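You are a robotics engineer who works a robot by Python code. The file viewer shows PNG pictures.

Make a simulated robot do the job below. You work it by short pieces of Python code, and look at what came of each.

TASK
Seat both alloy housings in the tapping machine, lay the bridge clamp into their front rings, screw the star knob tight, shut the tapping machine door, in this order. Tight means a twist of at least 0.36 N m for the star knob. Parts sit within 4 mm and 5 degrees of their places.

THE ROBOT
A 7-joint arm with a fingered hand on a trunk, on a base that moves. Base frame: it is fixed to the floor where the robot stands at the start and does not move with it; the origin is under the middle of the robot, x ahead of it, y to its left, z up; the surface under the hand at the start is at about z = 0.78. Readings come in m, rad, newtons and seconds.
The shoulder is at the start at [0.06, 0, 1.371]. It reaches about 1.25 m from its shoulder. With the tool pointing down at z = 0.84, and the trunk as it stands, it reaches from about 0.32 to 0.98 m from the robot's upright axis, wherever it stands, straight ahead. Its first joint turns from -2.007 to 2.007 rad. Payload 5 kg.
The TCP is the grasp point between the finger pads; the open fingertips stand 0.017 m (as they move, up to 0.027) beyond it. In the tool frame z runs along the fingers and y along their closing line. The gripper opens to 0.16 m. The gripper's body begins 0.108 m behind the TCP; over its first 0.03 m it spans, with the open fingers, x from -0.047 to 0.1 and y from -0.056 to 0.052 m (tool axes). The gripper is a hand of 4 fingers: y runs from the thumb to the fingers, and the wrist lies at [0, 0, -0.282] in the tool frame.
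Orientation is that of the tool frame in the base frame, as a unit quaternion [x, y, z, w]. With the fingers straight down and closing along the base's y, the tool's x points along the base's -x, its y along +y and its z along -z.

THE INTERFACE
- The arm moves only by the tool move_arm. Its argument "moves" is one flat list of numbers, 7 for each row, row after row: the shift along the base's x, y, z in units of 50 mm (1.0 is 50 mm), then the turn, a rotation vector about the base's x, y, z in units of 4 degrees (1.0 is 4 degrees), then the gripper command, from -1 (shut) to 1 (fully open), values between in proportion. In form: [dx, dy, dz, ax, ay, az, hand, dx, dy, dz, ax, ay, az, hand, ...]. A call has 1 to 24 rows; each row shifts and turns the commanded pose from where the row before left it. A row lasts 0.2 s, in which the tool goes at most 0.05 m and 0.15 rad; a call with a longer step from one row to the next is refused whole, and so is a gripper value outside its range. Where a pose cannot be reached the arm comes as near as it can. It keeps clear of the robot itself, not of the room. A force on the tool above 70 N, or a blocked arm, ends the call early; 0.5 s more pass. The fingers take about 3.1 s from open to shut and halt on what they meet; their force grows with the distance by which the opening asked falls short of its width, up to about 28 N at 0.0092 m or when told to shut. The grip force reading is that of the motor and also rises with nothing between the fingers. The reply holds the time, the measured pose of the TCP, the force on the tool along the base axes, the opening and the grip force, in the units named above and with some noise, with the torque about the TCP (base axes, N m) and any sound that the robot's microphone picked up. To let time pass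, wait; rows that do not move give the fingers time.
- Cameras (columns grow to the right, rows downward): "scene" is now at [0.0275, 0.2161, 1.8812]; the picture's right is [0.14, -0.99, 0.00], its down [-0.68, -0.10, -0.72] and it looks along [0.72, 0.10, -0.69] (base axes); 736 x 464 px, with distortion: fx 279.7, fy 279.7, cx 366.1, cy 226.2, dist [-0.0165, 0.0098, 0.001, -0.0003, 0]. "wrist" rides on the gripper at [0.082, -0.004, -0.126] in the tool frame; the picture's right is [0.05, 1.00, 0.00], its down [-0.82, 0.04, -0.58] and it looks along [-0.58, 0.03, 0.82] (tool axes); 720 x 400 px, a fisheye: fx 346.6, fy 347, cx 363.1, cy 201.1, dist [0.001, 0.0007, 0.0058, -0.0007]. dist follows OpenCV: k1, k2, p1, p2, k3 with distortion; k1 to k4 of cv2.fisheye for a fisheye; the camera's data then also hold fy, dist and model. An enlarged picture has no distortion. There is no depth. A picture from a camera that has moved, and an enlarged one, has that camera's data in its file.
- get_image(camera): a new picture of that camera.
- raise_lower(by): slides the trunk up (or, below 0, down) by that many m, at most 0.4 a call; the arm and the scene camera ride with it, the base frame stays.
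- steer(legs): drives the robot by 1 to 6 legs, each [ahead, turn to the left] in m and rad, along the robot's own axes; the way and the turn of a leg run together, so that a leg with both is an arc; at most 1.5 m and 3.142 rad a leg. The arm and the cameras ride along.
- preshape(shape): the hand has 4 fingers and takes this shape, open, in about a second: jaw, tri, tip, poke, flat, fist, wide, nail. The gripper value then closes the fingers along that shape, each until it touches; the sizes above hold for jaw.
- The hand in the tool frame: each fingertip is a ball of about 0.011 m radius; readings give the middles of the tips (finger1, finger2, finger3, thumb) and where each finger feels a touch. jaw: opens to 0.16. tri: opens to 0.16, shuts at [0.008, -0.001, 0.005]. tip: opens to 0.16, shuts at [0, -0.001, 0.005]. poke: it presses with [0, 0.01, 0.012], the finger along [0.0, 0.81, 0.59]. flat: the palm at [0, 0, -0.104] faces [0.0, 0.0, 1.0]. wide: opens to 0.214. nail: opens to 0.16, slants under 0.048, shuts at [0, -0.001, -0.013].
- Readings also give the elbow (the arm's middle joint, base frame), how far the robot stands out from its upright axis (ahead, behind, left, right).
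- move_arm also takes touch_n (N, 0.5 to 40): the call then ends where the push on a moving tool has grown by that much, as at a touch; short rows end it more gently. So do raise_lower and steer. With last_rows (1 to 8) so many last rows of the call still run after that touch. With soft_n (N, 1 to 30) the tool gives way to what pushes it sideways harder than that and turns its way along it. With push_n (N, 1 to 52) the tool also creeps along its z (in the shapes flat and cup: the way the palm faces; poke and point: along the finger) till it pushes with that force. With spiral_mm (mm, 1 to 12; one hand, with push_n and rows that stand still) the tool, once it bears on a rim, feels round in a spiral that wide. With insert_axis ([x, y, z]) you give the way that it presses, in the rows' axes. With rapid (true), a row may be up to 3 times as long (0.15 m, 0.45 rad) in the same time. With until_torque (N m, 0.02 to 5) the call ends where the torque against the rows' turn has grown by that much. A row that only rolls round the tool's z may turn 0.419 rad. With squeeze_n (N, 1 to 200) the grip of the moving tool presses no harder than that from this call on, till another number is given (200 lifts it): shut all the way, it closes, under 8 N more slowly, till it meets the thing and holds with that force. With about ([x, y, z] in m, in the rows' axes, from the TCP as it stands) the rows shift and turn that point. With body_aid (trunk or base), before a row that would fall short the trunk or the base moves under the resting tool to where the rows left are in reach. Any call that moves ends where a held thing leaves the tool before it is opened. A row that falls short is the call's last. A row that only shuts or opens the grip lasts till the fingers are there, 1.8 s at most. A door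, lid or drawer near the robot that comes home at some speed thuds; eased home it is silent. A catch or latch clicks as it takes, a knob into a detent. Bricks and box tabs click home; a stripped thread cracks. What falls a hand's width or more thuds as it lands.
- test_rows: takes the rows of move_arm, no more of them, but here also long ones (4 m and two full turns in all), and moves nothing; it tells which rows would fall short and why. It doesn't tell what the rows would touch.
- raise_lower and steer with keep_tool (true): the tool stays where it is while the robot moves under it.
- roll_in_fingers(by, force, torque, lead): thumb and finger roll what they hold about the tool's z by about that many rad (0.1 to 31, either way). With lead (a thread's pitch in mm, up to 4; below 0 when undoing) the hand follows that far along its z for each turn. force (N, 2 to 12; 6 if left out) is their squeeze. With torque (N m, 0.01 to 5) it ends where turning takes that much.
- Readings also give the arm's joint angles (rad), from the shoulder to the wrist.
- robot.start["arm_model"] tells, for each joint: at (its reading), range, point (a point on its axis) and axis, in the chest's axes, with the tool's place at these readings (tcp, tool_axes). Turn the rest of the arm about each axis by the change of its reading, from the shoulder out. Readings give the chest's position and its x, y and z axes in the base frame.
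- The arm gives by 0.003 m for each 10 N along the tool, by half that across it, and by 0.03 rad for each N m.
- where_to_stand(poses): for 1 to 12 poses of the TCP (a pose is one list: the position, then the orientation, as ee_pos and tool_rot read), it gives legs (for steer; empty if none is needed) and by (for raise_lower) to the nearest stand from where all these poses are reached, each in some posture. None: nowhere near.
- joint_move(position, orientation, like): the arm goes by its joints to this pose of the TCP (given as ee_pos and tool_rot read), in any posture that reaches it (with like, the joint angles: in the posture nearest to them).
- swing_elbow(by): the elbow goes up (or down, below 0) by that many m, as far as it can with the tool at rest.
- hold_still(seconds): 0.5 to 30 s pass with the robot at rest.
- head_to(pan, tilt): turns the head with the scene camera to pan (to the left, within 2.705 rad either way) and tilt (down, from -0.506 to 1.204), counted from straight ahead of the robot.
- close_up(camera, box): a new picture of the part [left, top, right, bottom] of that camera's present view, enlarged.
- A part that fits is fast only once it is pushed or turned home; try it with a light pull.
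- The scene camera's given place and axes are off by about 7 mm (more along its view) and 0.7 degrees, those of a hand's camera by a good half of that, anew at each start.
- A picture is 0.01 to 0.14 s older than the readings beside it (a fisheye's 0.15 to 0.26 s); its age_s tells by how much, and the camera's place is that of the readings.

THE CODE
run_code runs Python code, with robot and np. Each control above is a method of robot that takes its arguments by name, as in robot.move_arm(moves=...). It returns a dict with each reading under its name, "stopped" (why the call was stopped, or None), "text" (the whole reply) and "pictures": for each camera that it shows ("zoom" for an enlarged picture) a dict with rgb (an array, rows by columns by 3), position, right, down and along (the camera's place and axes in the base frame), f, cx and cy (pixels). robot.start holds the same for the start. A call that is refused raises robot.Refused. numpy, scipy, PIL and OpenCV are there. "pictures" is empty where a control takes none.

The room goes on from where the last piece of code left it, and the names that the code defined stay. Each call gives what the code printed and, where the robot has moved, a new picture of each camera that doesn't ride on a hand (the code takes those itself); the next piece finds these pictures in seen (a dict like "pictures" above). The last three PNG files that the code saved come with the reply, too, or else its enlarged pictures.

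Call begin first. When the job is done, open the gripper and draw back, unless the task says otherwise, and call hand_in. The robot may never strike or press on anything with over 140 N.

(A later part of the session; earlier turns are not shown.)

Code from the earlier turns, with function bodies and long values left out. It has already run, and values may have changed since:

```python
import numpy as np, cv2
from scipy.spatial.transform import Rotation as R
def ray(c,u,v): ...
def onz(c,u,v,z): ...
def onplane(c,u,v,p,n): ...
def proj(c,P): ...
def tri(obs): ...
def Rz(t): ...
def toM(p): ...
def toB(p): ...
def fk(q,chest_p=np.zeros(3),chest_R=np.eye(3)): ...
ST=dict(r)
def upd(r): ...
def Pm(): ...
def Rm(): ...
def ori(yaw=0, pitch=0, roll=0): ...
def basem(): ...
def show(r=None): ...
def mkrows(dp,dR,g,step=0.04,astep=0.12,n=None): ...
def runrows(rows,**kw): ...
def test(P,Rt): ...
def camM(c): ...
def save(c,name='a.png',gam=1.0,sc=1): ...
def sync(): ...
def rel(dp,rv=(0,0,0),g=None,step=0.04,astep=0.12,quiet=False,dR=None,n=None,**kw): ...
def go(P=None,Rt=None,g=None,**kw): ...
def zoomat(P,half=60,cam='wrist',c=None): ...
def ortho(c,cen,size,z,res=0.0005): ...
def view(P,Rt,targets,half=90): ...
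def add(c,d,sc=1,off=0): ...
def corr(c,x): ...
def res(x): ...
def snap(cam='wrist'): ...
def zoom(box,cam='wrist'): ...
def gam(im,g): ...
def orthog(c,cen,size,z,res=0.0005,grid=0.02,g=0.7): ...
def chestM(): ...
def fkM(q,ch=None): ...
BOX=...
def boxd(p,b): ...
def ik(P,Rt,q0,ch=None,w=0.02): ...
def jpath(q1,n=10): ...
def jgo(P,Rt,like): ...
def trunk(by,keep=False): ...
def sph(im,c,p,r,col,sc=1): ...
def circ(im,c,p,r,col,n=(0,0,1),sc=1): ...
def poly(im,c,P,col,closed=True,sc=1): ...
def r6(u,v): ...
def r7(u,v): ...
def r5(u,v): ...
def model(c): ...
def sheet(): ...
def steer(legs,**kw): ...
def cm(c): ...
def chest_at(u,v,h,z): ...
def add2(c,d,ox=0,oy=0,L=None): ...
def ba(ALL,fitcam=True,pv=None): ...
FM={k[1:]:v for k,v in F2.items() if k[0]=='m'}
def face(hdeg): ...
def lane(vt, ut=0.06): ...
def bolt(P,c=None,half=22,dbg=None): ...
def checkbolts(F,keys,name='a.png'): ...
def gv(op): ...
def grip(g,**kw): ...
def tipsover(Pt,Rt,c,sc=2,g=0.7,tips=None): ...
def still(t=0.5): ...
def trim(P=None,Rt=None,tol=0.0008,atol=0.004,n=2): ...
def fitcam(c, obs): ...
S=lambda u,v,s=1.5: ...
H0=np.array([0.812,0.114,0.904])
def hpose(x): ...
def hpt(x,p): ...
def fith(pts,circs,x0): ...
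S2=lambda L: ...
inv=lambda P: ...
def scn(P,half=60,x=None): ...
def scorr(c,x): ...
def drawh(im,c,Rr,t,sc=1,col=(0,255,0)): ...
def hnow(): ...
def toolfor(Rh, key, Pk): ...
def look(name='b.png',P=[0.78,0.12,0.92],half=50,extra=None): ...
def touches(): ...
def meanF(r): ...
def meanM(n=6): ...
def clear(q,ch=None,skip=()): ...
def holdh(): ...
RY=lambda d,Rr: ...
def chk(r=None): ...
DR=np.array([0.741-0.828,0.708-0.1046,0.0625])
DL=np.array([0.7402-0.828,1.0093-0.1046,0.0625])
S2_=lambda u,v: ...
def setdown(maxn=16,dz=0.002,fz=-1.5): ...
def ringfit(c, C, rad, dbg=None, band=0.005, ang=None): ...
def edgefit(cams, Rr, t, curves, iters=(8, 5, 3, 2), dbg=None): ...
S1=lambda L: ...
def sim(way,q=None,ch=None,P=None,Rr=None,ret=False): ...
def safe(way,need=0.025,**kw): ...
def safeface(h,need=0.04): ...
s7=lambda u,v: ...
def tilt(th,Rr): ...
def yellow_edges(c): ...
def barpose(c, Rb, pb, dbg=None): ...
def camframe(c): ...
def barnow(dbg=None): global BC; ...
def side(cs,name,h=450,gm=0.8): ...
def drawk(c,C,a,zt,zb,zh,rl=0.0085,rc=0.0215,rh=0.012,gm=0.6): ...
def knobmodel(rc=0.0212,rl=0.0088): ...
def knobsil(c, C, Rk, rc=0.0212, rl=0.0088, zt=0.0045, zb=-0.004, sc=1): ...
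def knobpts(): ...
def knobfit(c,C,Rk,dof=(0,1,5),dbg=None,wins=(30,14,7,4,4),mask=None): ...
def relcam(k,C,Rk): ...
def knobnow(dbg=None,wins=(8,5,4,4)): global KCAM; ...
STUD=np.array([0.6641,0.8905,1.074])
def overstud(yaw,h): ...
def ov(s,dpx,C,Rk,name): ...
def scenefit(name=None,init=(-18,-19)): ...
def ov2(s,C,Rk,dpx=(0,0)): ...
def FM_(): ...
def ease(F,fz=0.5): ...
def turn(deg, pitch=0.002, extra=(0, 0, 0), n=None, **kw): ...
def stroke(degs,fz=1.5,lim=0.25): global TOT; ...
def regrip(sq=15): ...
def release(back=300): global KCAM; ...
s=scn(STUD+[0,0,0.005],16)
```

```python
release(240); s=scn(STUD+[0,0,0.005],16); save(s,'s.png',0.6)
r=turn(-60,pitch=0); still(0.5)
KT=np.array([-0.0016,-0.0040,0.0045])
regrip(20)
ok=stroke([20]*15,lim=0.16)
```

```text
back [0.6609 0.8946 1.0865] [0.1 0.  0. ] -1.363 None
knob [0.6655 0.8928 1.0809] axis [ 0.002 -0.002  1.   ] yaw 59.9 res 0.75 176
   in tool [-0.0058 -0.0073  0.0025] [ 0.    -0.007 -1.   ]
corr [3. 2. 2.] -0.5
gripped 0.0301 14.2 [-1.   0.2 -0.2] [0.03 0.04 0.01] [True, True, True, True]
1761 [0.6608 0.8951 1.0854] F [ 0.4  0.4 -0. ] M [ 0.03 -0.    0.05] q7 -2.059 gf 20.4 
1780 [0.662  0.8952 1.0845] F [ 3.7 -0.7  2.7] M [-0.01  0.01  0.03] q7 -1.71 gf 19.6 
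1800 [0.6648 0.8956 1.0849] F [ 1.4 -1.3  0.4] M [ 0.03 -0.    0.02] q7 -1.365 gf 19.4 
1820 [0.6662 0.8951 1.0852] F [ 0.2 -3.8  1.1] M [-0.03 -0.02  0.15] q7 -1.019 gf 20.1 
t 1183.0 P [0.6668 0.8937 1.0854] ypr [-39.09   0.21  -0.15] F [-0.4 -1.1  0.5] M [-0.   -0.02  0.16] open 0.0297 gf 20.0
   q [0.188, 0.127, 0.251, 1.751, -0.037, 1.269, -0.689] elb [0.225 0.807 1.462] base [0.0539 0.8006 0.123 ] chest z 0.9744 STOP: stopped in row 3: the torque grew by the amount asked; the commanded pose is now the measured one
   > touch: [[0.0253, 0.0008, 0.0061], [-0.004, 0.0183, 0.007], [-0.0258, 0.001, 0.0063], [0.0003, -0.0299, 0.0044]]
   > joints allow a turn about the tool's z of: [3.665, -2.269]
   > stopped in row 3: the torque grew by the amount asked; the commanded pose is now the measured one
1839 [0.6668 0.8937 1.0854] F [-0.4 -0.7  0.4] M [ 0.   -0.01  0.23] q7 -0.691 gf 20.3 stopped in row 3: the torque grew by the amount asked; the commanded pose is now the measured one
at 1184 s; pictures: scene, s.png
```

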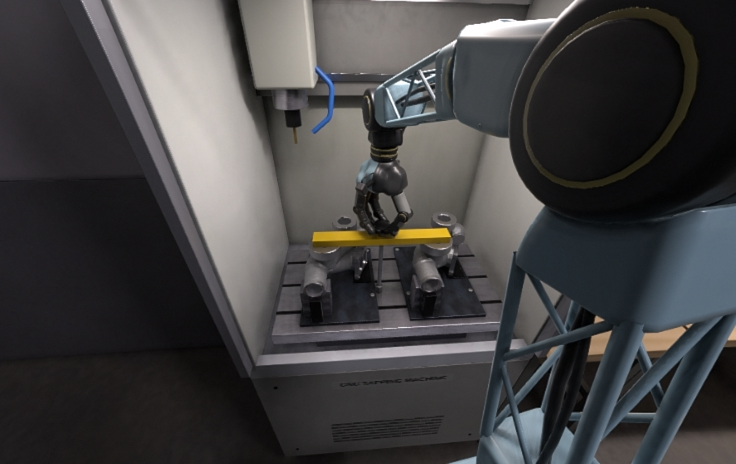

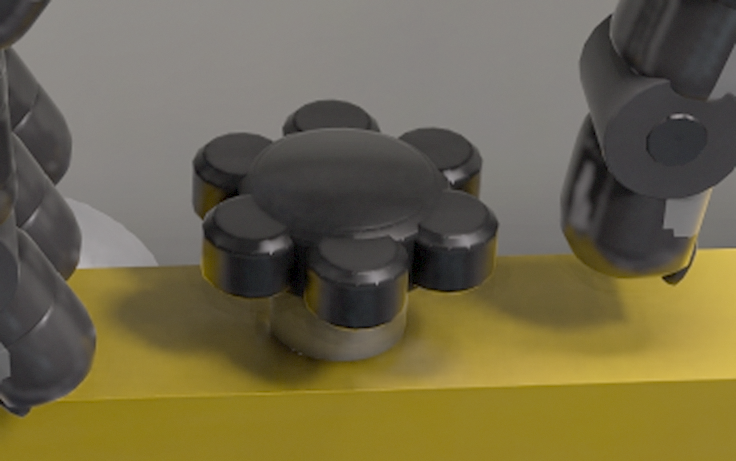

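```python
grip(-1,squeeze_n=200); still(0.5); print(ST['gripper_force'])
F,M=FM_()
for i in range(16):
    r=turn(6,pitch=0.00175,extra=ease(F,0.5)*0.6,n=2); F,M=FM_(); M=meanM(4)
    print(round(np.degrees(np.arctan2(-Rm()[1,0],-Rm()[0,0])),1),F.round(1),M.round(3),ST['gripper_force'],ST['opening'],r.get('stopped') or '', [l for l in r['text'].split('\n') if 'sound' in l.lower()])
    if M[2]>0.50 or r.get('stopped'): break
C_,R_=knobnow('a.png')
```

```text
27.8
-44.6 [-0.2 -1.5  0. ] [ 0.02  -0.091  0.46 ] 28.0 0.0302  []
-50.4 [-1.6 -0.7  0.3] [ 0.051 -0.055  0.488] 27.8 0.0301  []
-56.3 [ 0.1 -1.3  0.6] [ 0.05  -0.061  0.568] 28.1 0.0301  []
knob [0.667  0.8838 1.0749] axis [-0.027 -0.05   0.998] yaw -54.3 res 1.07 173
   in tool [-0.0059 -0.0063  0.0098] [-0.03  -0.051 -0.998]
at 1196 s; pictures: scene, a.png
```

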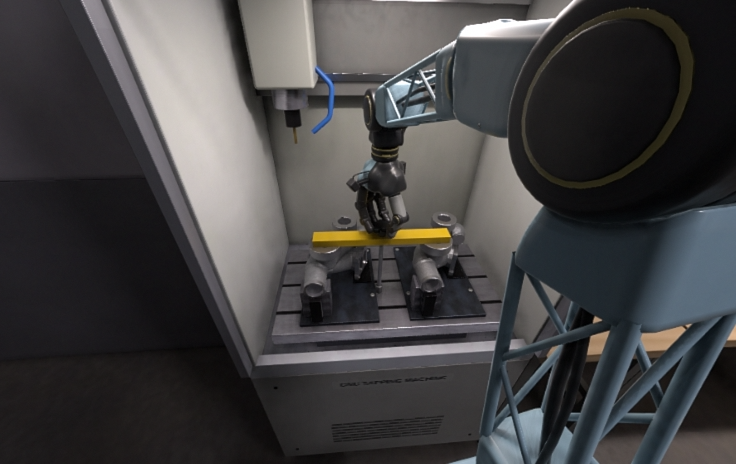

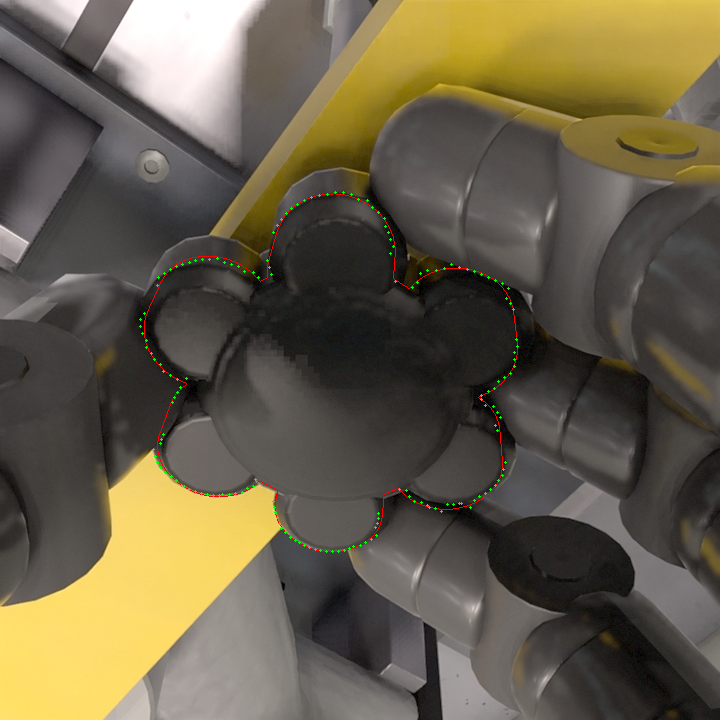

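```python
grip(gv(0.085)); r=still(0.8); print(ST['opening'],meanF(r),meanM(3))
sync(); r=rel([0,0,0.06],step=0.015,quiet=True); trim()
k=zoomat(np.array([0.665,0.891,1.081]),70,'wrist'); Cf,Rf=knobfit(k,np.array([0.665,0.891,1.081]),Rz(np.radians(-54.3)),dof=range(6),wins=(14,8,4,4),dbg='a.png')
go(Pm(),ori(-90),quiet=True)
s=scn(np.array([0.663,0.891,1.02]),95); save(s,'s.png',0.8)
s=scn(STUD+[0,0,0.0],16); save(s,'s2.png',0.6)
BOX['knob']=([0.633,0.86,1.06],[0.697,0.922,1.095])
```

```text
0.085 [-0.0615  0.2008 -0.12  ] [-0.001   0.0032  0.0133]
knob [0.6641 0.8886 1.0763] axis [0.008 0.14  0.99 ] yaw -55.2 res 1.03 188
at 1206 s; pictures: scene, a.png, s.png, s2.png
```

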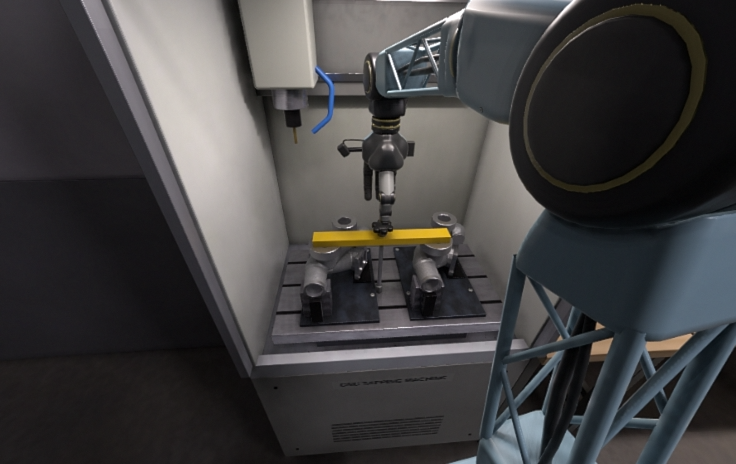

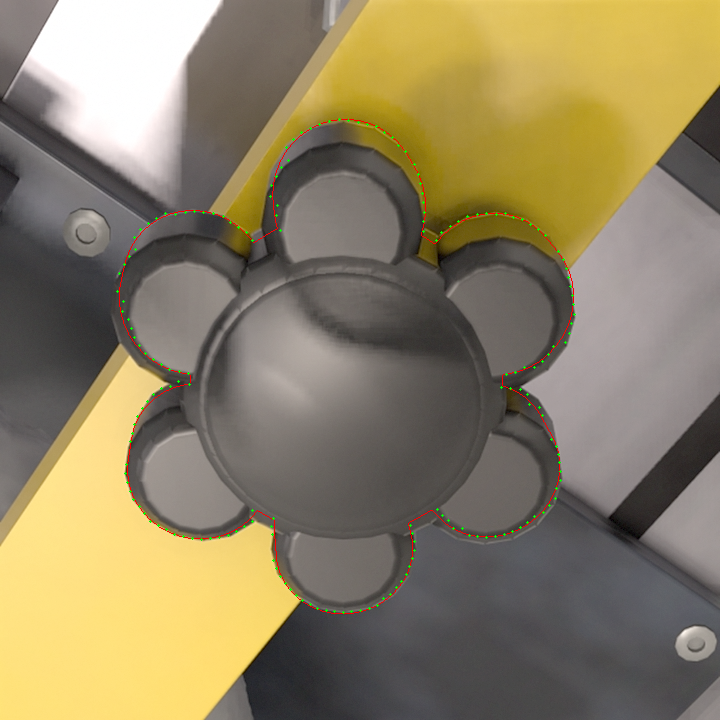

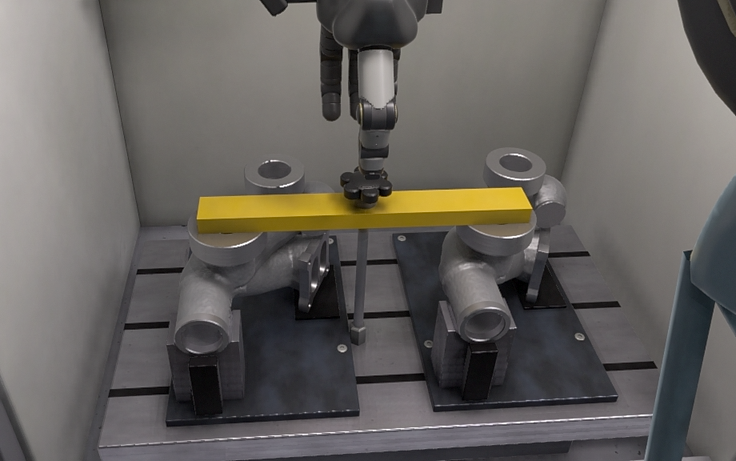

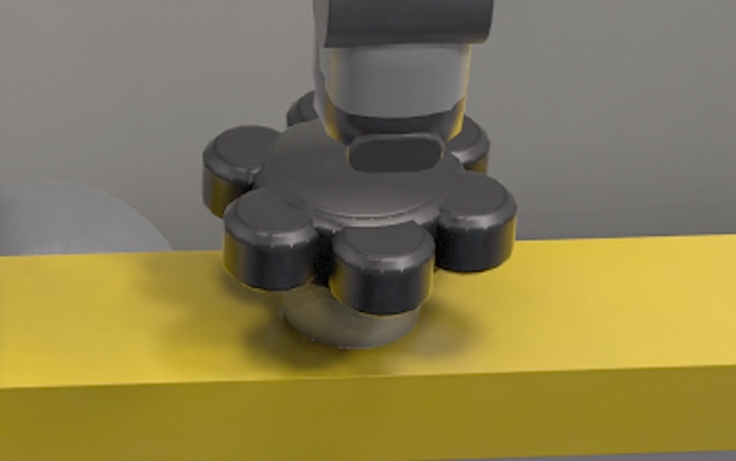

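```python
print(H0,DR,DL); print(FM)
safe([([0.66,0.89,1.16],ori(0))]); trim()
c=snap(); im=cv2.resize(gam(c['rgb'],0.8),None,fx=1,fy=1).copy()
drawh(im,c,np.eye(3),H0+DR); drawh(im,c,np.eye(3),H0+DL); save(im,'w.png',sc=2)
o=checkbolts(FM,list(FM.keys()),None)
```

```text
[0.812 0.114 0.904] [-0.087   0.6034  0.0625] [-0.0878  0.9047  0.0625]
{'Lbl': array([0.8421, 1.1066, 0.8553]), 'Lbr': array([0.8426, 0.9138, 0.8561]), 'Lfl': array([0.6368, 1.1041, 0.8565]), 'Lfr': array([0.6378, 0.9127, 0.8563]), 'LsB': array([0.8455, 0.985 , 0.9332]), 'Rbl': array([0.8434, 0.8059, 0.8558]), 'Rfl': array([0.6388, 0.8041, 0.8557]), 'RsB': array([0.8453, 0.6858, 0.9345]), 'RsF': array([0.5593, 0.7688, 0.9386]), 'stud': array([0.6636, 0.8906, 1.0738]), 'Rfr': array([0.6388, 0.6112, 0.856 ]), 'Rbr': array([0.8438, 0.6118, 0.856 ])}
[0.66 0.89 1.16] q [ 0.21  0.09  0.27  1.63 -0.02  1.42 -1.39] elb [0.21 0.81 1.47] clr 0.042 ('fore', 'door') min|q6| 1.39 err 0.0
t 1208.8 P [0.6606 0.8907 1.1604] ypr [-0.23 -0.1  -0.13] F [ 0.1  1.1 -0.4] M [-0.03  0.02  0.01] open 0.0846 gf 0.1
   q [0.202, 0.093, 0.257, 1.63, -0.024, 1.424, -1.382] elb [0.209 0.807 1.467] base [0.0539 0.8006 0.123 ] chest z 0.9745 STOP: None
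   > joints allow a turn about the tool's z of: [4.363, -1.571]
Lbl [5.7 3.5] 0.31
Lbr [-1.1 -2.5] 0.73
Lfl [10.5 11.9] 0.4
Lfr [-1.5 -2.5] 0.87
LsB [9.5 2.5] 0.37
Rbl [-1.1 -2.5] 0.88
Rfl [-11.9   3.5] 0.56
RsB [-11.7  11.9] 0.48
stud [-6.1 -9.1] 0.8
Rfr [-0.5 -1.7] 0.87
Rbr [11.9 11.7] 0.5
at 1211 s; pictures: scene, w.png
```

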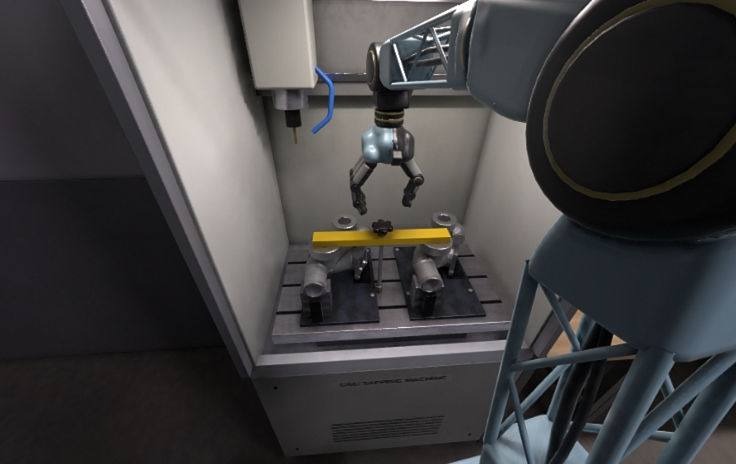

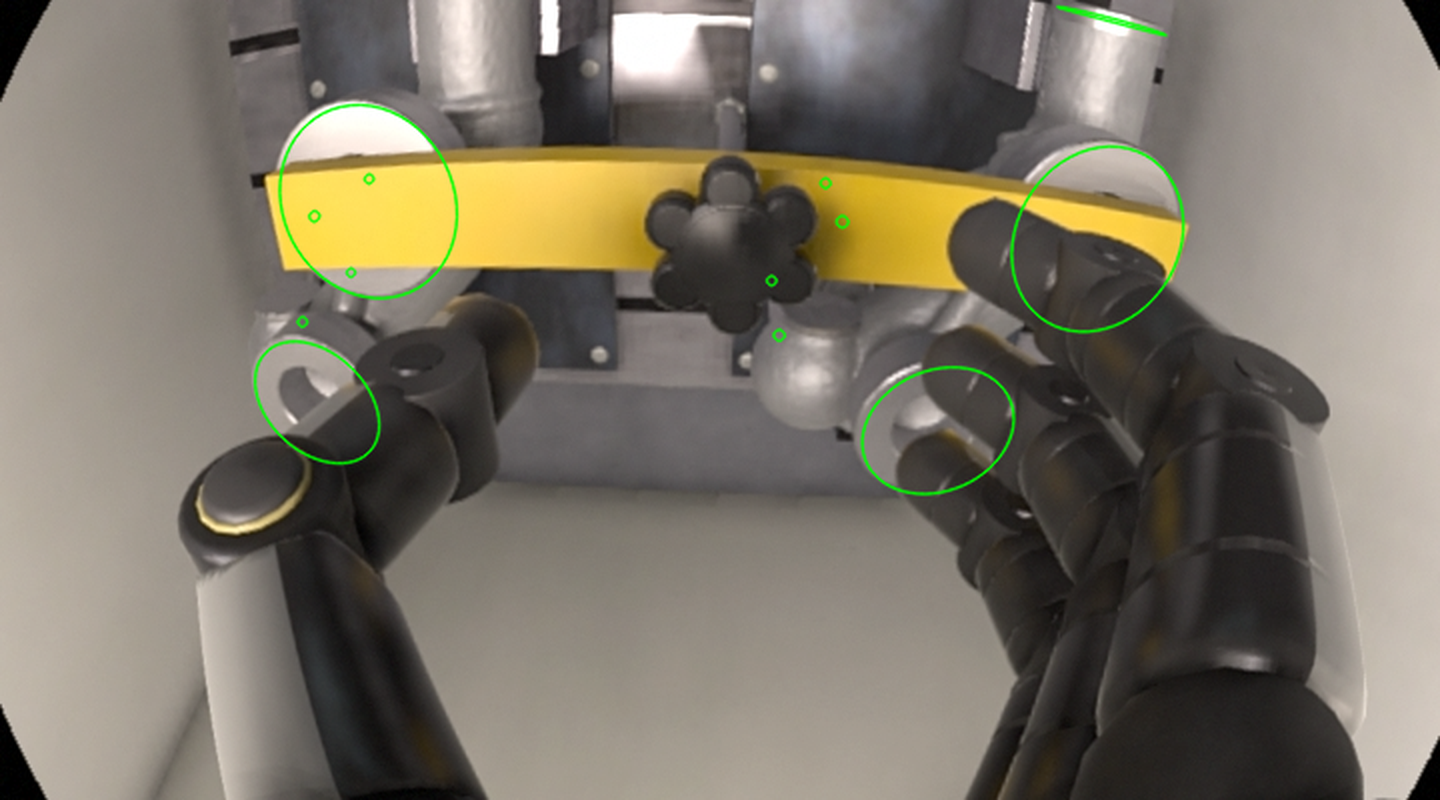

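```python
safe([([0.56,0.87,1.14],ori(7)),([0.54,0.865,1.10],ori(7))],step=0.03)
trunk(0.08,keep=True)
safe([([0.48,0.853,1.06],ori(7))],step=0.03)
upd(robot.head_to(pan=-0.2,tilt=0.0))
d1=snap('scene')
z=scn(np.array([0.42,0.86,1.61]),130); save(z,'a.png',0.7); dz1=z
```

```text
[0.56 0.87 1.14] q [ 0.22 -0.12  0.22  1.89  0.03  1.36 -1.57] elb [0.1  0.81 1.48] clr 0.055 ('fore', 'door') min|q6| 1.36 err 0.0
[0.54  0.865 1.1  ] q [ 0.22 -0.15  0.21  2.01  0.03  1.28 -1.59] elb [0.09 0.82 1.47] clr 0.085 ('hand', 'knob') min|q6| 1.28 err 0.0
t 1213.0 P [0.5412 0.8646 1.097 ] ypr [ 6.69 -0.15  0.33] F [-1.1  0.4 -0.3] M [0.04 0.02 0.02] open 0.0846 gf 0.0
   q [0.223, -0.143, 0.211, 2.009, 0.037, 1.274, -1.588] elb [0.089 0.817 1.474] base [0.0539 0.8006 0.123 ] chest z 0.9745 STOP: None
   > joints allow a turn about the tool's z of: [2.269, -1.396]
t 1214.8 P [0.5416 0.8649 1.0967] ypr [ 6.69 -0.15  0.33] F [-0.1  0.8 -0.3] M [-0.04 -0.    0.02] open 0.0846 gf 0.0
   q [0.257, -0.093, 0.253, 2.14, 0.033, 1.094, -1.581] elb [0.115 0.815 1.555] base [0.0539 0.8006 0.123 ] chest z 1.0529 STOP: None
[0.48  0.853 1.06 ] q [ 0.26 -0.19  0.23  2.32  0.05  1.01 -1.62] elb [0.07 0.82 1.55] clr 0.111 ('hand', 'knob') min|q6| 1.01 err 0.0
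t 1215.9 P [0.4811 0.8519 1.0569] ypr [ 6.69 -0.03  0.34] F [ 0.1  0.4 -0.1] M [ 0.04  0.01 -0.01] open 0.0846 gf 0.1
   q [0.253, -0.182, 0.227, 2.318, 0.056, 1.002, -1.621] elb [0.071 0.822 1.552] base [0.0539 0.8006 0.123 ] chest z 1.0529 STOP: None
   > joints allow a turn about the tool's z of: [1.571, -1.396]
at 1217 s; pictures: scene, a.png
```

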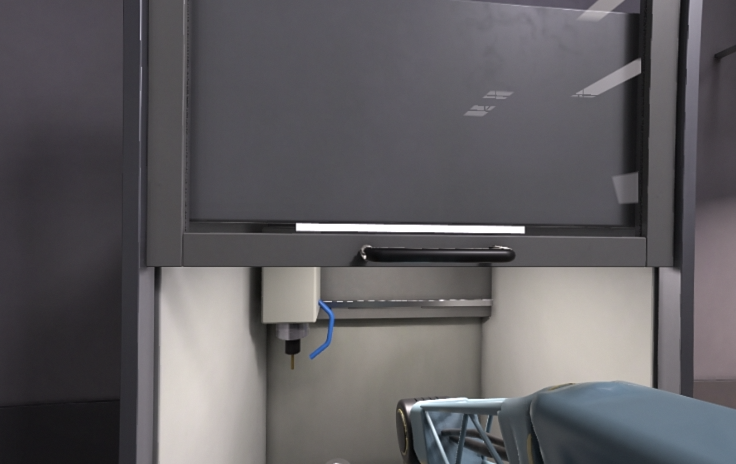

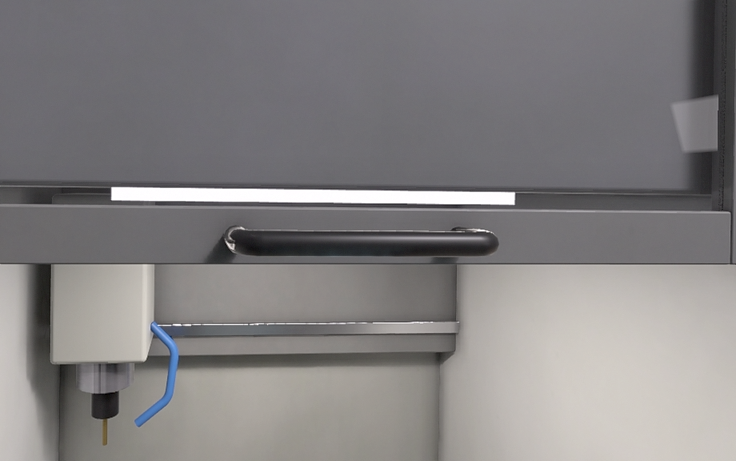

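```python
RH=np.array([[0,0,1],[1,0,0],[0,1,0.]])  # columns: x=+v, y=+z, z=+u
print(RH[:,0],RH[:,1],RH[:,2],np.linalg.det(RH))
q0=np.array(ST['joint angles'])
def rollv(a): return R.from_rotvec([0,-np.radians(a),0]).as_matrix()@ori(-90)
print(rollv(90).round(2))
for vb in (0.15,0.25):
    print('base v',vb)
    ch=chest_at(0.06,vb,np.pi/2,1.053)
    p0,R0,_,_=fkM(q0,ch)
    way=[([0.06,vb+0.55,1.0],ori(0)),([0.08,0.80,0.95],ori(-90)),([0.16,0.83,0.98],rollv(30)),([0.26,0.85,1.05],rollv(60)),([0.33,0.86,1.13],rollv(90))]
    q=sim(way,q=q0,ch=ch,P=p0,Rr=R0)
    ch=chest_at(0.06,vb,np.pi/2,1.533)
    sim([([0.411,0.86,1.61],RH)],q=q,ch=ch,P=np.array([0.33,0.86,1.61]),Rr=RH)
```

```text
[0. 1. 0.] [0. 0. 1.] [1. 0. 0.] 1.0
[[-0.  0.  1.]
 [ 1.  0.  0.]
 [-0.  1. -0.]]
base v 0.15
[0.06 0.7  1.  ] q [ 0.24  0.13  0.25  2.13 -0.04  0.88  0.04] elb [0.08 0.32 1.54] clr 0.31 ('elbow', 'wallR') min|q6| 0.88 err 0.0
[0.08 0.8  0.95] q [ 0.02  0.36 -0.01  1.93  0.01  0.85  1.53] elb [0.07 0.43 1.5 ] clr 0.291 ('elbow', 'wallR') min|q6| 0.85 err 0.0
[0.16 0.83 0.98] q [-0.25  0.43 -0.22  1.86 -0.54  0.96  1.94] elb [0.01 0.45 1.49] clr 0.28 ('elbow', 'fence') min|q6| 0.87 err 0.0
[0.26 0.85 1.05] q [-0.39  0.53 -0.42  1.82 -0.98  1.12  2.18] elb [-0.03  0.48  1.46] clr 0.238 ('elbow', 'fence') min|q6| 1.02 err 0.0
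[0.33 0.86 1.13] q [-0.47  0.67 -0.6   1.83 -1.34  1.29  2.38] elb [-0.07  0.52  1.42] clr 0.2 ('elbow', 'fence') min|q6| 1.18 err 0.0
[0.411 0.86  1.61 ] q [-0.37  0.69 -0.64  1.82 -1.42  1.18  2.4 ] elb [-0.04  0.54  1.9 ] clr 0.034 ('hand', 'handle') min|q6| 1.18 err 0.0
base v 0.25
[0.06 0.8  1.  ] q [ 0.24  0.13  0.25  2.13 -0.04  0.88  0.04] elb [0.08 0.42 1.54] clr 0.287 ('elbow', 'wallR') min|q6| 0.88 err 0.0
[0.08 0.8  0.95] q [ 0.09  0.2   0.05  2.18 -0.02  0.77  1.54] elb [0.07 0.45 1.53] clr 0.287 ('elbow', 'wallR') min|q6| 0.77 err 0.0
[0.16 0.83 0.98] q [-0.14  0.26 -0.07  2.11 -0.65  0.92  2.08] elb [0.04 0.48 1.52] clr 0.3 ('elbow', 'wallR') min|q6| 0.8 err 0.0
[0.26 0.85 1.05] q [-0.24  0.34 -0.19  2.09 -1.12  1.18  2.35] elb [0.02 0.51 1.51] clr 0.288 ('elbow', 'fence') min|q6| 1.01 err 0.0
[0.33 0.86 1.13] q [-0.3   0.46 -0.33  2.09 -1.49  1.45  2.53] elb [-0.    0.56  1.48] clr 0.268 ('elbow', 'fence') min|q6| 1.28 err 0.0
[0.411 0.86  1.61 ] q [-0.2   0.48 -0.38  2.08 -1.6   1.34  2.55] elb [0.02 0.57 1.96] clr 0.034 ('hand', 'handle') min|q6| 1.34 err 0.0
at 1217 s; pictures: none, as the robot has not moved
```

```python
r=safeface(90); r=lane(0.18); print(basem()); sync()
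vb=basem()[1]
way=[([0.06,vb+0.55,1.0],ori(0)),([0.08,0.80,0.95],ori(-90)),([0.14,0.83,0.98],rollv(30)),([0.22,0.85,1.05],rollv(60)),([0.29,0.86,1.13],RH)]
safe(way)
upd(robot.head_to(pan=-0.55,tilt=0.35));
```

```text
(0.093, 'wrist', 'wallL')
t 1221.3 P [0.0387 1.2226 1.0569] ypr [91.81  0.05  0.25] F [0.1 0.1 0.2] M [-0.05 -0.01 -0.01] open 0.0846 gf 0.0
   q [0.253, -0.18, 0.229, 2.316, 0.054, 1.004, -1.62] elb [0.038 0.812 1.551] base [0.0596 0.791  1.612 ] chest z 1.0529 STOP: None
t 1222.0 P [0.0552 1.2219 1.0574] ypr [89.45 -0.07  0.48] F [ 0.6 -0.  -0.9] M [-0.02  0.02  0.03] open 0.0846 gf 0.0
   q [0.253, -0.18, 0.227, 2.316, 0.056, 1.004, -1.621] elb [0.04  0.809 1.552] base [0.0606 0.794  1.571 ] chest z 1.0529 STOP: None
t 1224.7 P [0.0574 0.7794 1.0567] ypr [89.52 -0.14  0.39] F [-0.2  0.9  0. ] M [-0.    0.01 -0.05] open 0.0846 gf 0.0
   q [0.253, -0.18, 0.227, 2.316, 0.054, 1.004, -1.621] elb [0.039 0.367 1.548] base [0.0616 0.3537 1.567 ] chest z 1.0525 STOP: None
t 1226.4 P [0.0555 0.6049 1.0561] ypr [89.61 -0.14  0.39] F [0.1 0.4 0. ] M [-0.01 -0.01 -0.03] open 0.0846 gf 0.1
   q [0.253, -0.18, 0.227, 2.316, 0.054, 1.004, -1.621] elb [0.038 0.196 1.553] base [0.0599 0.1774 1.573 ] chest z 1.0519 STOP: None
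[0.0599 0.1774 1.573 ]
[0.06   0.7274 1.    ] q [ 0.24  0.13  0.25  2.13 -0.04  0.88  0.04] elb [0.07 0.34 1.54] clr 0.303 ('elbow', 'wallR') min|q6| 0.88 err 0.0
[0.08 0.8  0.95] q [ 0.04  0.31  0.    2.01 -0.    0.82  1.53] elb [0.07 0.43 1.51] clr 0.29 ('elbow', 'wallR') min|q6| 0.82 err 0.0
[0.14 0.83 0.98] q [-0.24  0.38 -0.17  1.93 -0.57  0.97  2.01] elb [0.01 0.46 1.5 ] clr 0.282 ('elbow', 'fence') min|q6| 0.85 err 0.0
[0.22 0.85 1.05] q [-0.39  0.47 -0.33  1.89 -0.99  1.19  2.25] elb [-0.03  0.49  1.48] clr 0.24 ('elbow', 'fence') min|q6| 1.04 err 0.0
[0.29 0.86 1.13] q [-0.46  0.6  -0.49  1.9  -1.36  1.4   2.42] elb [-0.06  0.53  1.44] clr 0.207 ('elbow', 'fence') min|q6| 1.26 err 0.0
t 1237.9 P [0.2918 0.8601 1.131 ] ypr [-90.23  -0.08  89.76] F [0.9 0.5 1.3] M [-0.03 -0.01 -0.01] open 0.0846 gf 0.1
   q [-0.436, 0.586, -0.461, 1.902, -1.368, 1.412, 2.419] elb [-0.056  0.528  1.445] base [0.0599 0.1778 1.573 ] chest z 1.052 STOP: None
   > joints allow a turn about the tool's z of: [0.524, -5.411]
at 1239 s; pictures: scene
```

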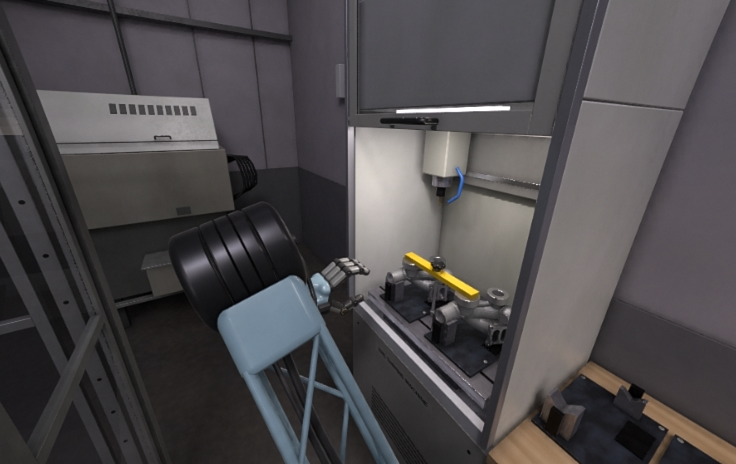

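```python
h1=scn(np.array([0.42,0.86,1.61]),45); save(h1,'h1.png',0.6)
upd(robot.head_to(pan=-0.1,tilt=-0.5)); c=snap('scene'); save(c,'up.png',0.7)
upd(robot.head_to(pan=-0.55,tilt=0.35));
```

```text
at 1242 s; pictures: scene, h1.png, up.png
```

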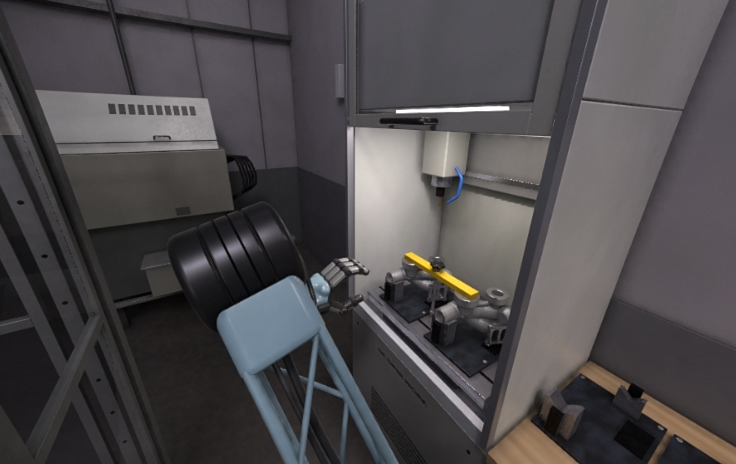

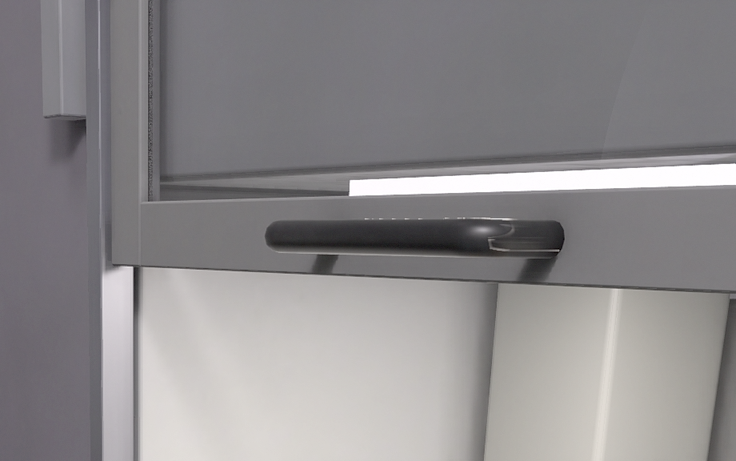

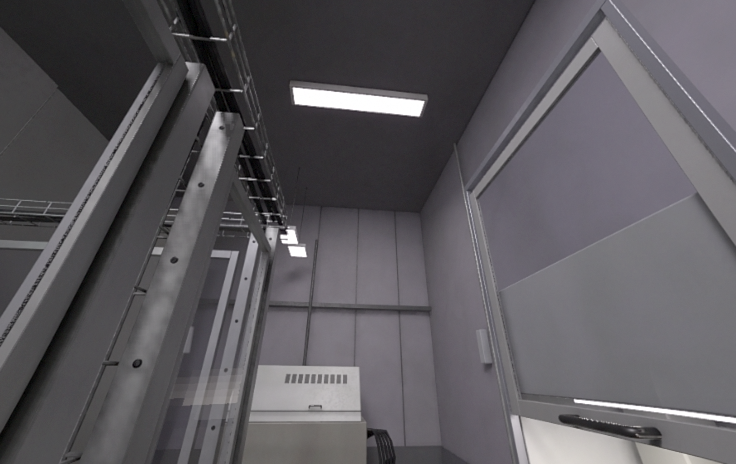

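```python
up1=c
trunk(0.2)
upd(robot.head_to(pan=-0.1,tilt=-0.5)); up2=snap('scene'); save(up2,'up.png',0.7,sc=1.5); save(up1,'up1.png',0.7,sc=1.5)
print(up1['position'],up2['position'],ST['stands out'])
```

```text
t 1245.3 P [0.2918 0.8601 1.3312] ypr [-90.23  -0.08  89.76] F [ 0.4 -1.   0.6] M [ 0.02 -0.03  0.  ] open 0.0846 gf 0.1
   q [-0.428, 0.583, -0.449, 1.902, -1.374, 1.417, 2.417] elb [-0.052  0.528  1.645] base [0.0599 0.1778 1.573 ] chest z 1.2494 STOP: None
[-0.1369  0.1931  1.6813] [-0.1369  0.1932  1.8793] [0.788, 0.31, 0.35, 0.35]
at 1247 s; pictures: scene, up.png, up1.png
```

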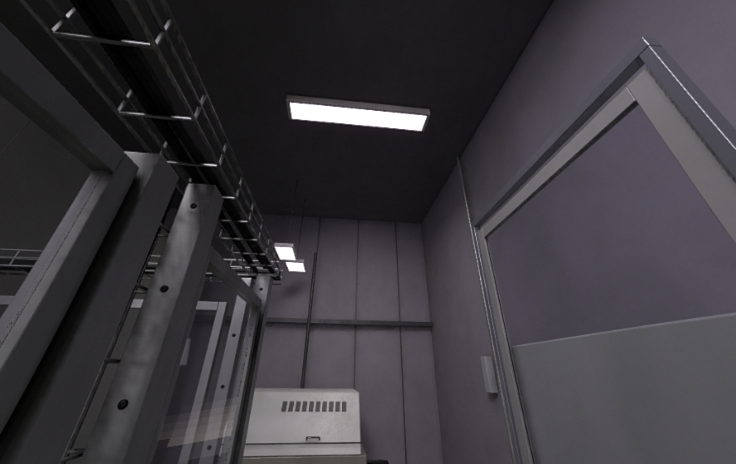

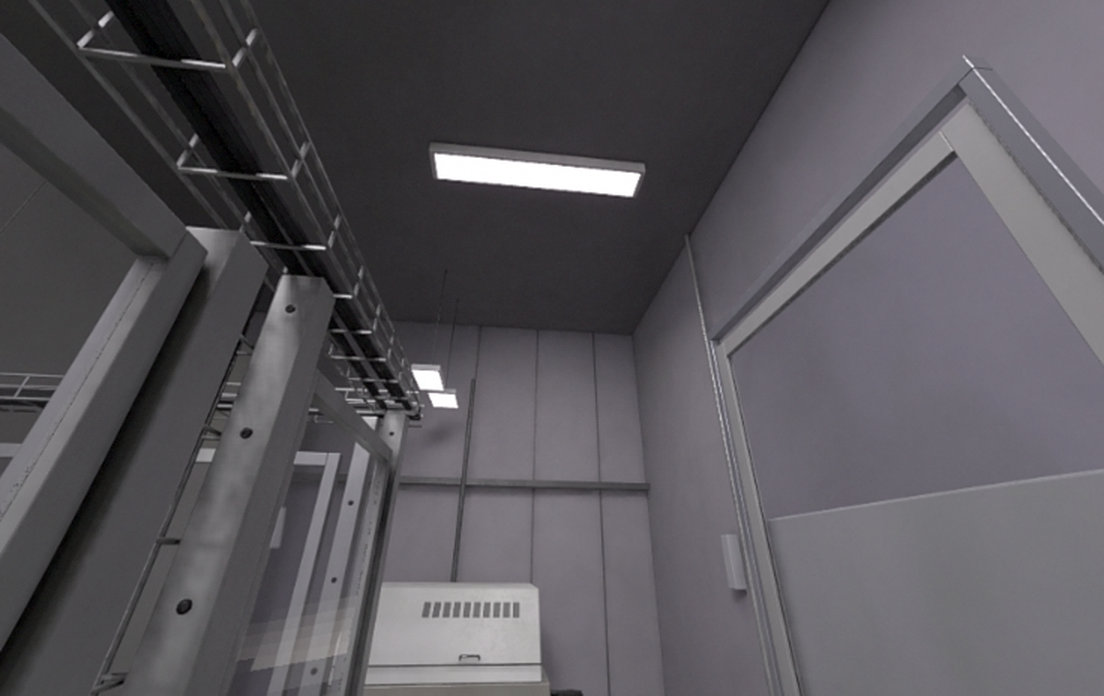

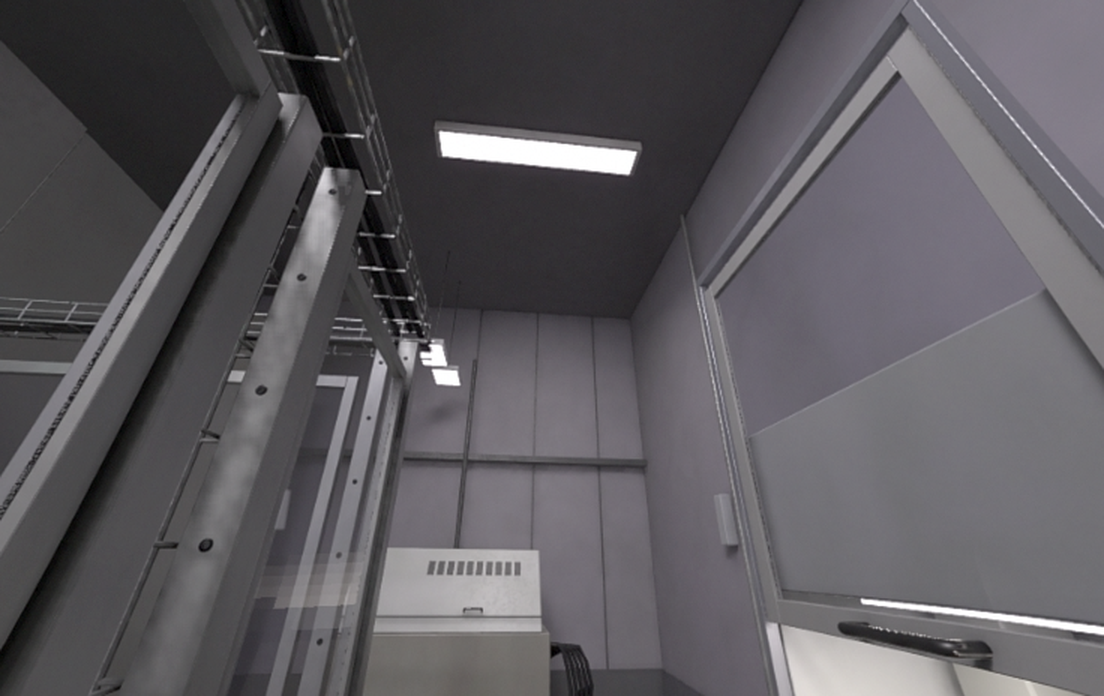

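```python
for a,b in [((340,58),(292,178)),((366,136),(330,248)),((382,193),(355,297)),((333,170),(285,277))]:
    print(tri([(up1,a[0]/1.5,a[1]/1.5),(up2,b[0]/1.5,b[1]/1.5)]))
upd(robot.head_to(pan=-0.55,tilt=0.5)); c=snap('scene'); print(c['position'],ST['chest position'])
```

```text
(array([-0.3478,  0.4807,  2.1931]), array([0.0017, 0.0017]))
(array([-0.3477,  0.5809,  2.1951]), array([0.0005, 0.0005]))
(array([-0.3511,  0.6826,  2.1971]), array([0.0008, 0.0008]))
(array([-0.4108,  0.632 ,  2.1858]), array([0.0043, 0.0043]))
[-0.0931  0.2031  1.7855] [0.1092, 0.1548, 1.2494]
at 1249 s; pictures: scene
```

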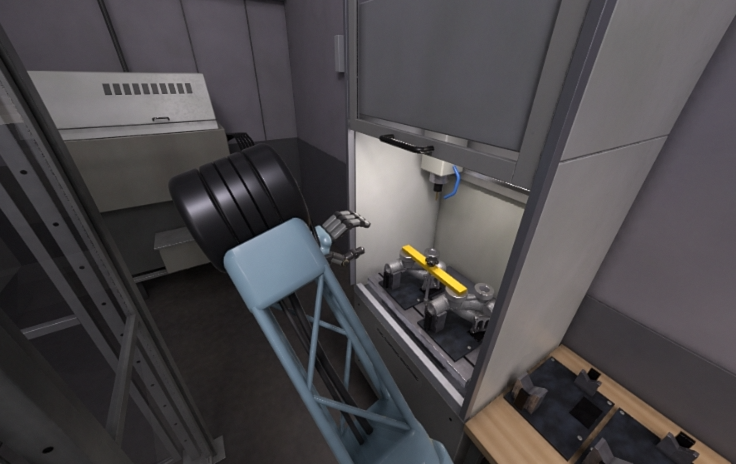

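```python
trunk(0.279)
upd(robot.head_to(pan=-0.55,tilt=0.55))
trim(np.array([0.30,0.86,1.61]),RH)
c=snap(); save(c,'w.png',0.7); hw1=c
h2=scn(np.array([0.42,0.86,1.61]),45); save(h2,'h2.png',0.6)
```

```text
t 1252.2 P [0.291  0.8602 1.6092] ypr [-90.12  -0.1   89.87] F [-0.4  0.6  0. ] M [-0.01 -0.   -0.01] open 0.0846 gf 0.0
   q [-0.426, 0.585, -0.447, 1.902, -1.374, 1.417, 2.421] elb [-0.053  0.53   1.922] base [0.0599 0.1778 1.573 ] chest z 1.5315 STOP: None
at 1256 s; pictures: scene, w.png, h2.png
```

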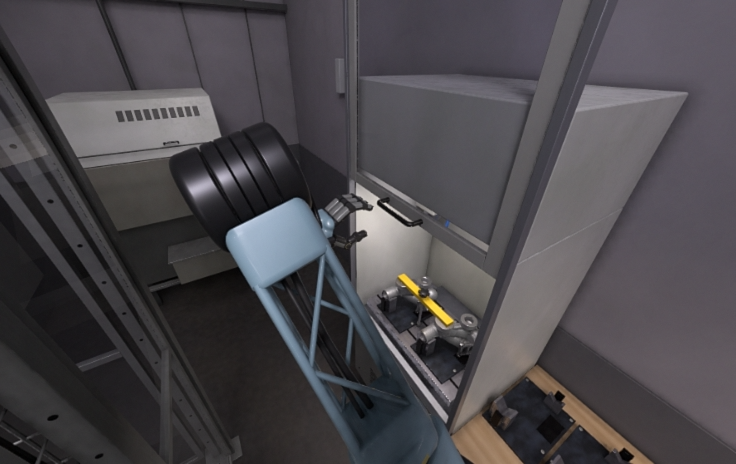

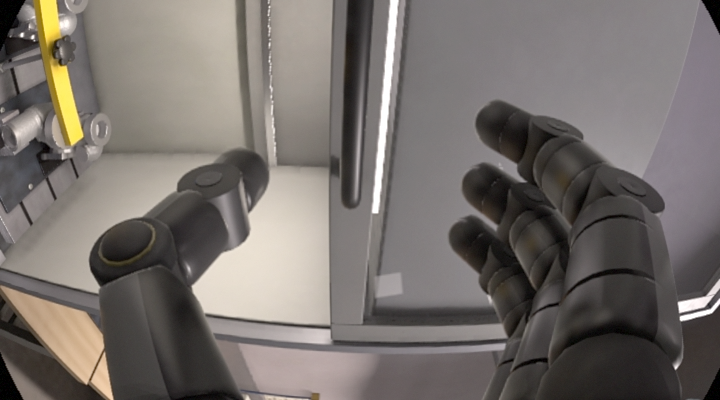

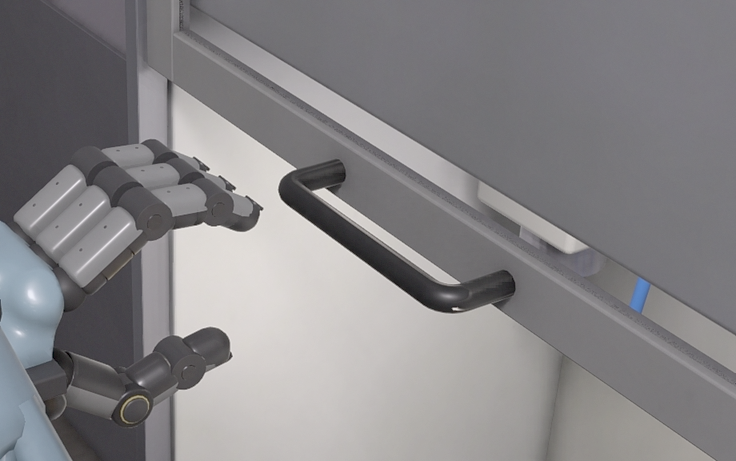

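```python
HV=[]
for dzz in (-0.05,0.05):
    go([0.33,0.86,1.605+dzz],RH,step=0.03,quiet=True); trim(); still(0.5)
    z=zoomat(np.array([0.416,0.86,1.605]),90,'wrist'); HV.append(z)
save(np.hstack([gam(cv2.resize(z['rgb'],(720,int(720*z['rgb'].shape[0]/z['rgb'].shape[1])))[:600],0.7) for z in HV]),'a.png'); print([z['rgb'].shape for z in HV])
```

```text
[(720, 720, 3), (720, 720, 3)]
at 1263 s; pictures: scene, a.png
```

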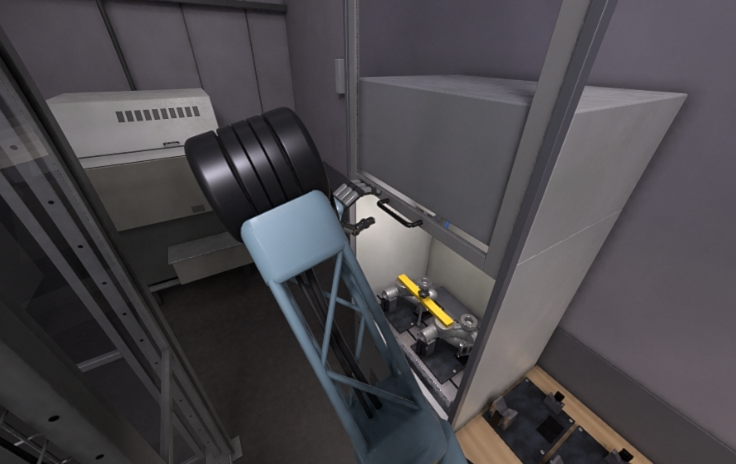

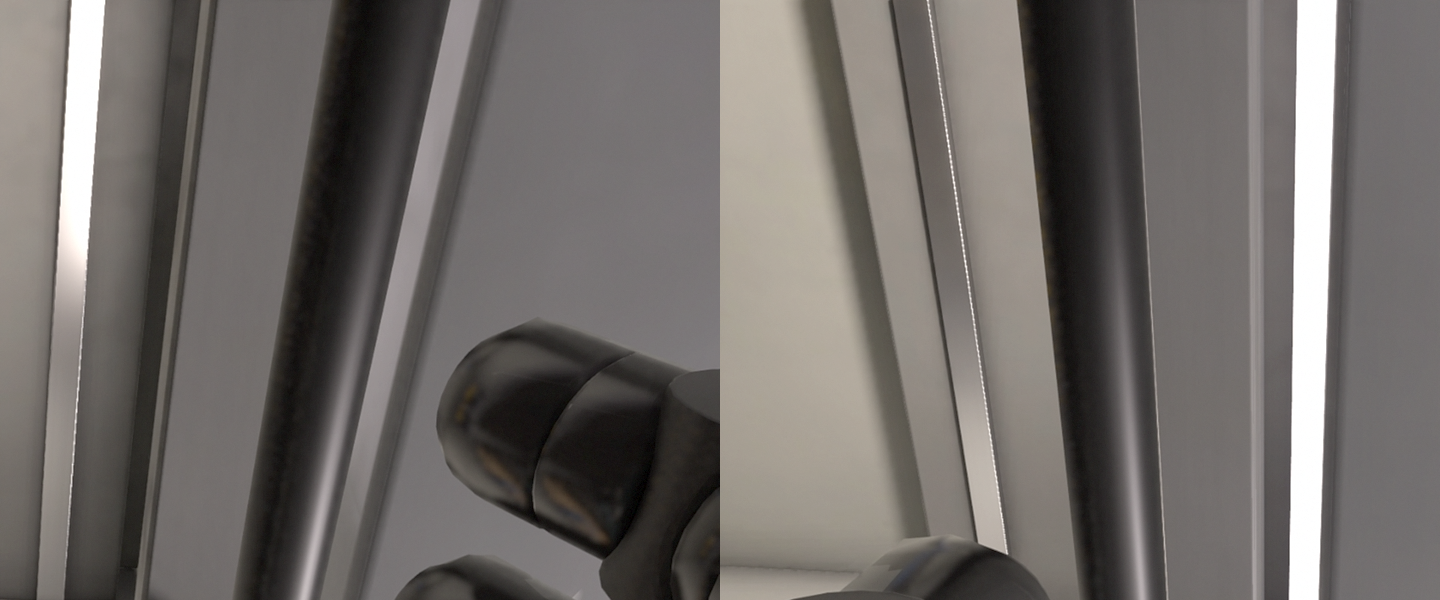

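```python
def linetri(obs):
    # lines along v: intersect rays in the (u,z) plane
    A=[];b=[]
    for c,u,v in obs:
        o,d=ray(c,u,v);n=np.array([-d[2],d[0]]);n/=np.linalg.norm(n);A.append(n);b.append(n@o[[0,2]])
    return np.linalg.lstsq(np.array(A),np.array(b),rcond=None)[0]
for (a1,a2,ya),(b1,b2,yb) in [((331,448,5),(1018,1135,5)),((236,319,595),(1084,1167,595))]:
    p=linetri([(HV[0],(a1+a2)/2,ya),(HV[1],(b1+b2)/2-720,yb)]);print('centre',p, 'dia',np.linalg.norm(onplane(HV[0],a1,ya,[p[0],0,0],[1,0,0])-onplane(HV[0],a2,ya,[p[0],0,0],[1,0,0])) if False else '')
    o,d1=ray(HV[0],a1,ya);_,d2=ray(HV[0],a2,ya);an=abs(np.arctan2(d1[2],d1[0])-np.arctan2(d2[2],d2[0]));print('dia',an*np.linalg.norm(p-o[[0,2]]))
print('door lower front edge',linetri([(HV[0],217,5),(HV[1],1018-720,5)]))
print(onz(h2,290,185,p[1]),onz(h2,450,298,p[1]),onz(h2,340,172,p[1]),onz(h2,505,285,p[1]))
```

```text
centre [0.4117 1.6028] dia 
dia 0.017411550226012616
centre [0.4121 1.6035] dia 
dia 0.01647399264493943
door lower front edge [0.4567 1.5818]
[0.4207 0.9574 1.6035] [0.419  0.776  1.6035] [0.4633 0.9561 1.6035] [0.4585 0.7704 1.6035]
at 1263 s; pictures: none, as the robot has not moved
```

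```python
go([0.35,0.863,1.604],RH,step=0.03,quiet=True); grip(gv(0.07)); trim()
F0=meanF(still(1.0)); print('free',F0)
r=go([0.408,0.863,1.604],RH,step=0.005,touch_n=4); trim()
r=grip(-1,squeeze_n=200); r=still(1.0); show(r); print(ST['fingertips'])
c=snap(); save(c,'w.png',0.7)
h=scn(np.array([0.41,0.86,1.60]),40); save(h,'h2.png',0.6)
```

```text
free [ 0.3181 -0.185   0.17  ]
t 1271.3 P [0.4088 0.8639 1.6035] ypr [-89.6   -0.03  89.82] F [0.6 0.2 0.5] M [-0.05 -0.01  0.01] open 0.0692 gf 0.0
   q [-0.293, 0.62, -0.525, 1.897, -1.499, 1.246, 2.461] elb [-0.011  0.551  1.917] base [0.0599 0.1778 1.573 ] chest z 1.5318 STOP: None
   > joints allow a turn about the tool's z of: [0.524, -5.411]
t 1276.9 P [0.4074 0.8627 1.6032] ypr [-90.12  -0.    90.  ] F [ 0.4  0.7 -0.1] M [ 0.   -0.01 -0.07] open 0.0136 gf 28.1
   q [-0.297, 0.62, -0.524, 1.894, -1.489, 1.257, 2.454] elb [-0.013  0.552  1.918] base [0.0599 0.1778 1.573 ] chest z 1.5321 STOP: None
   > mean force: [0.75, 0.15, 0.23]
   > touch: [[0.0308, 0.008, 0.006], [-0.0004, 0.008, 0.0065], [-0.03, 0.0079, 0.0067], [0.0005, -0.0087, 0.0058]]
[[0.029, 0.0162, 0.0053], [0.0008, 0.016, 0.0061], [-0.03, 0.0162, 0.0055], [-0.0001, -0.0192, 0.0038]]
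at 1277 s; pictures: scene, w.png, h2.png
```

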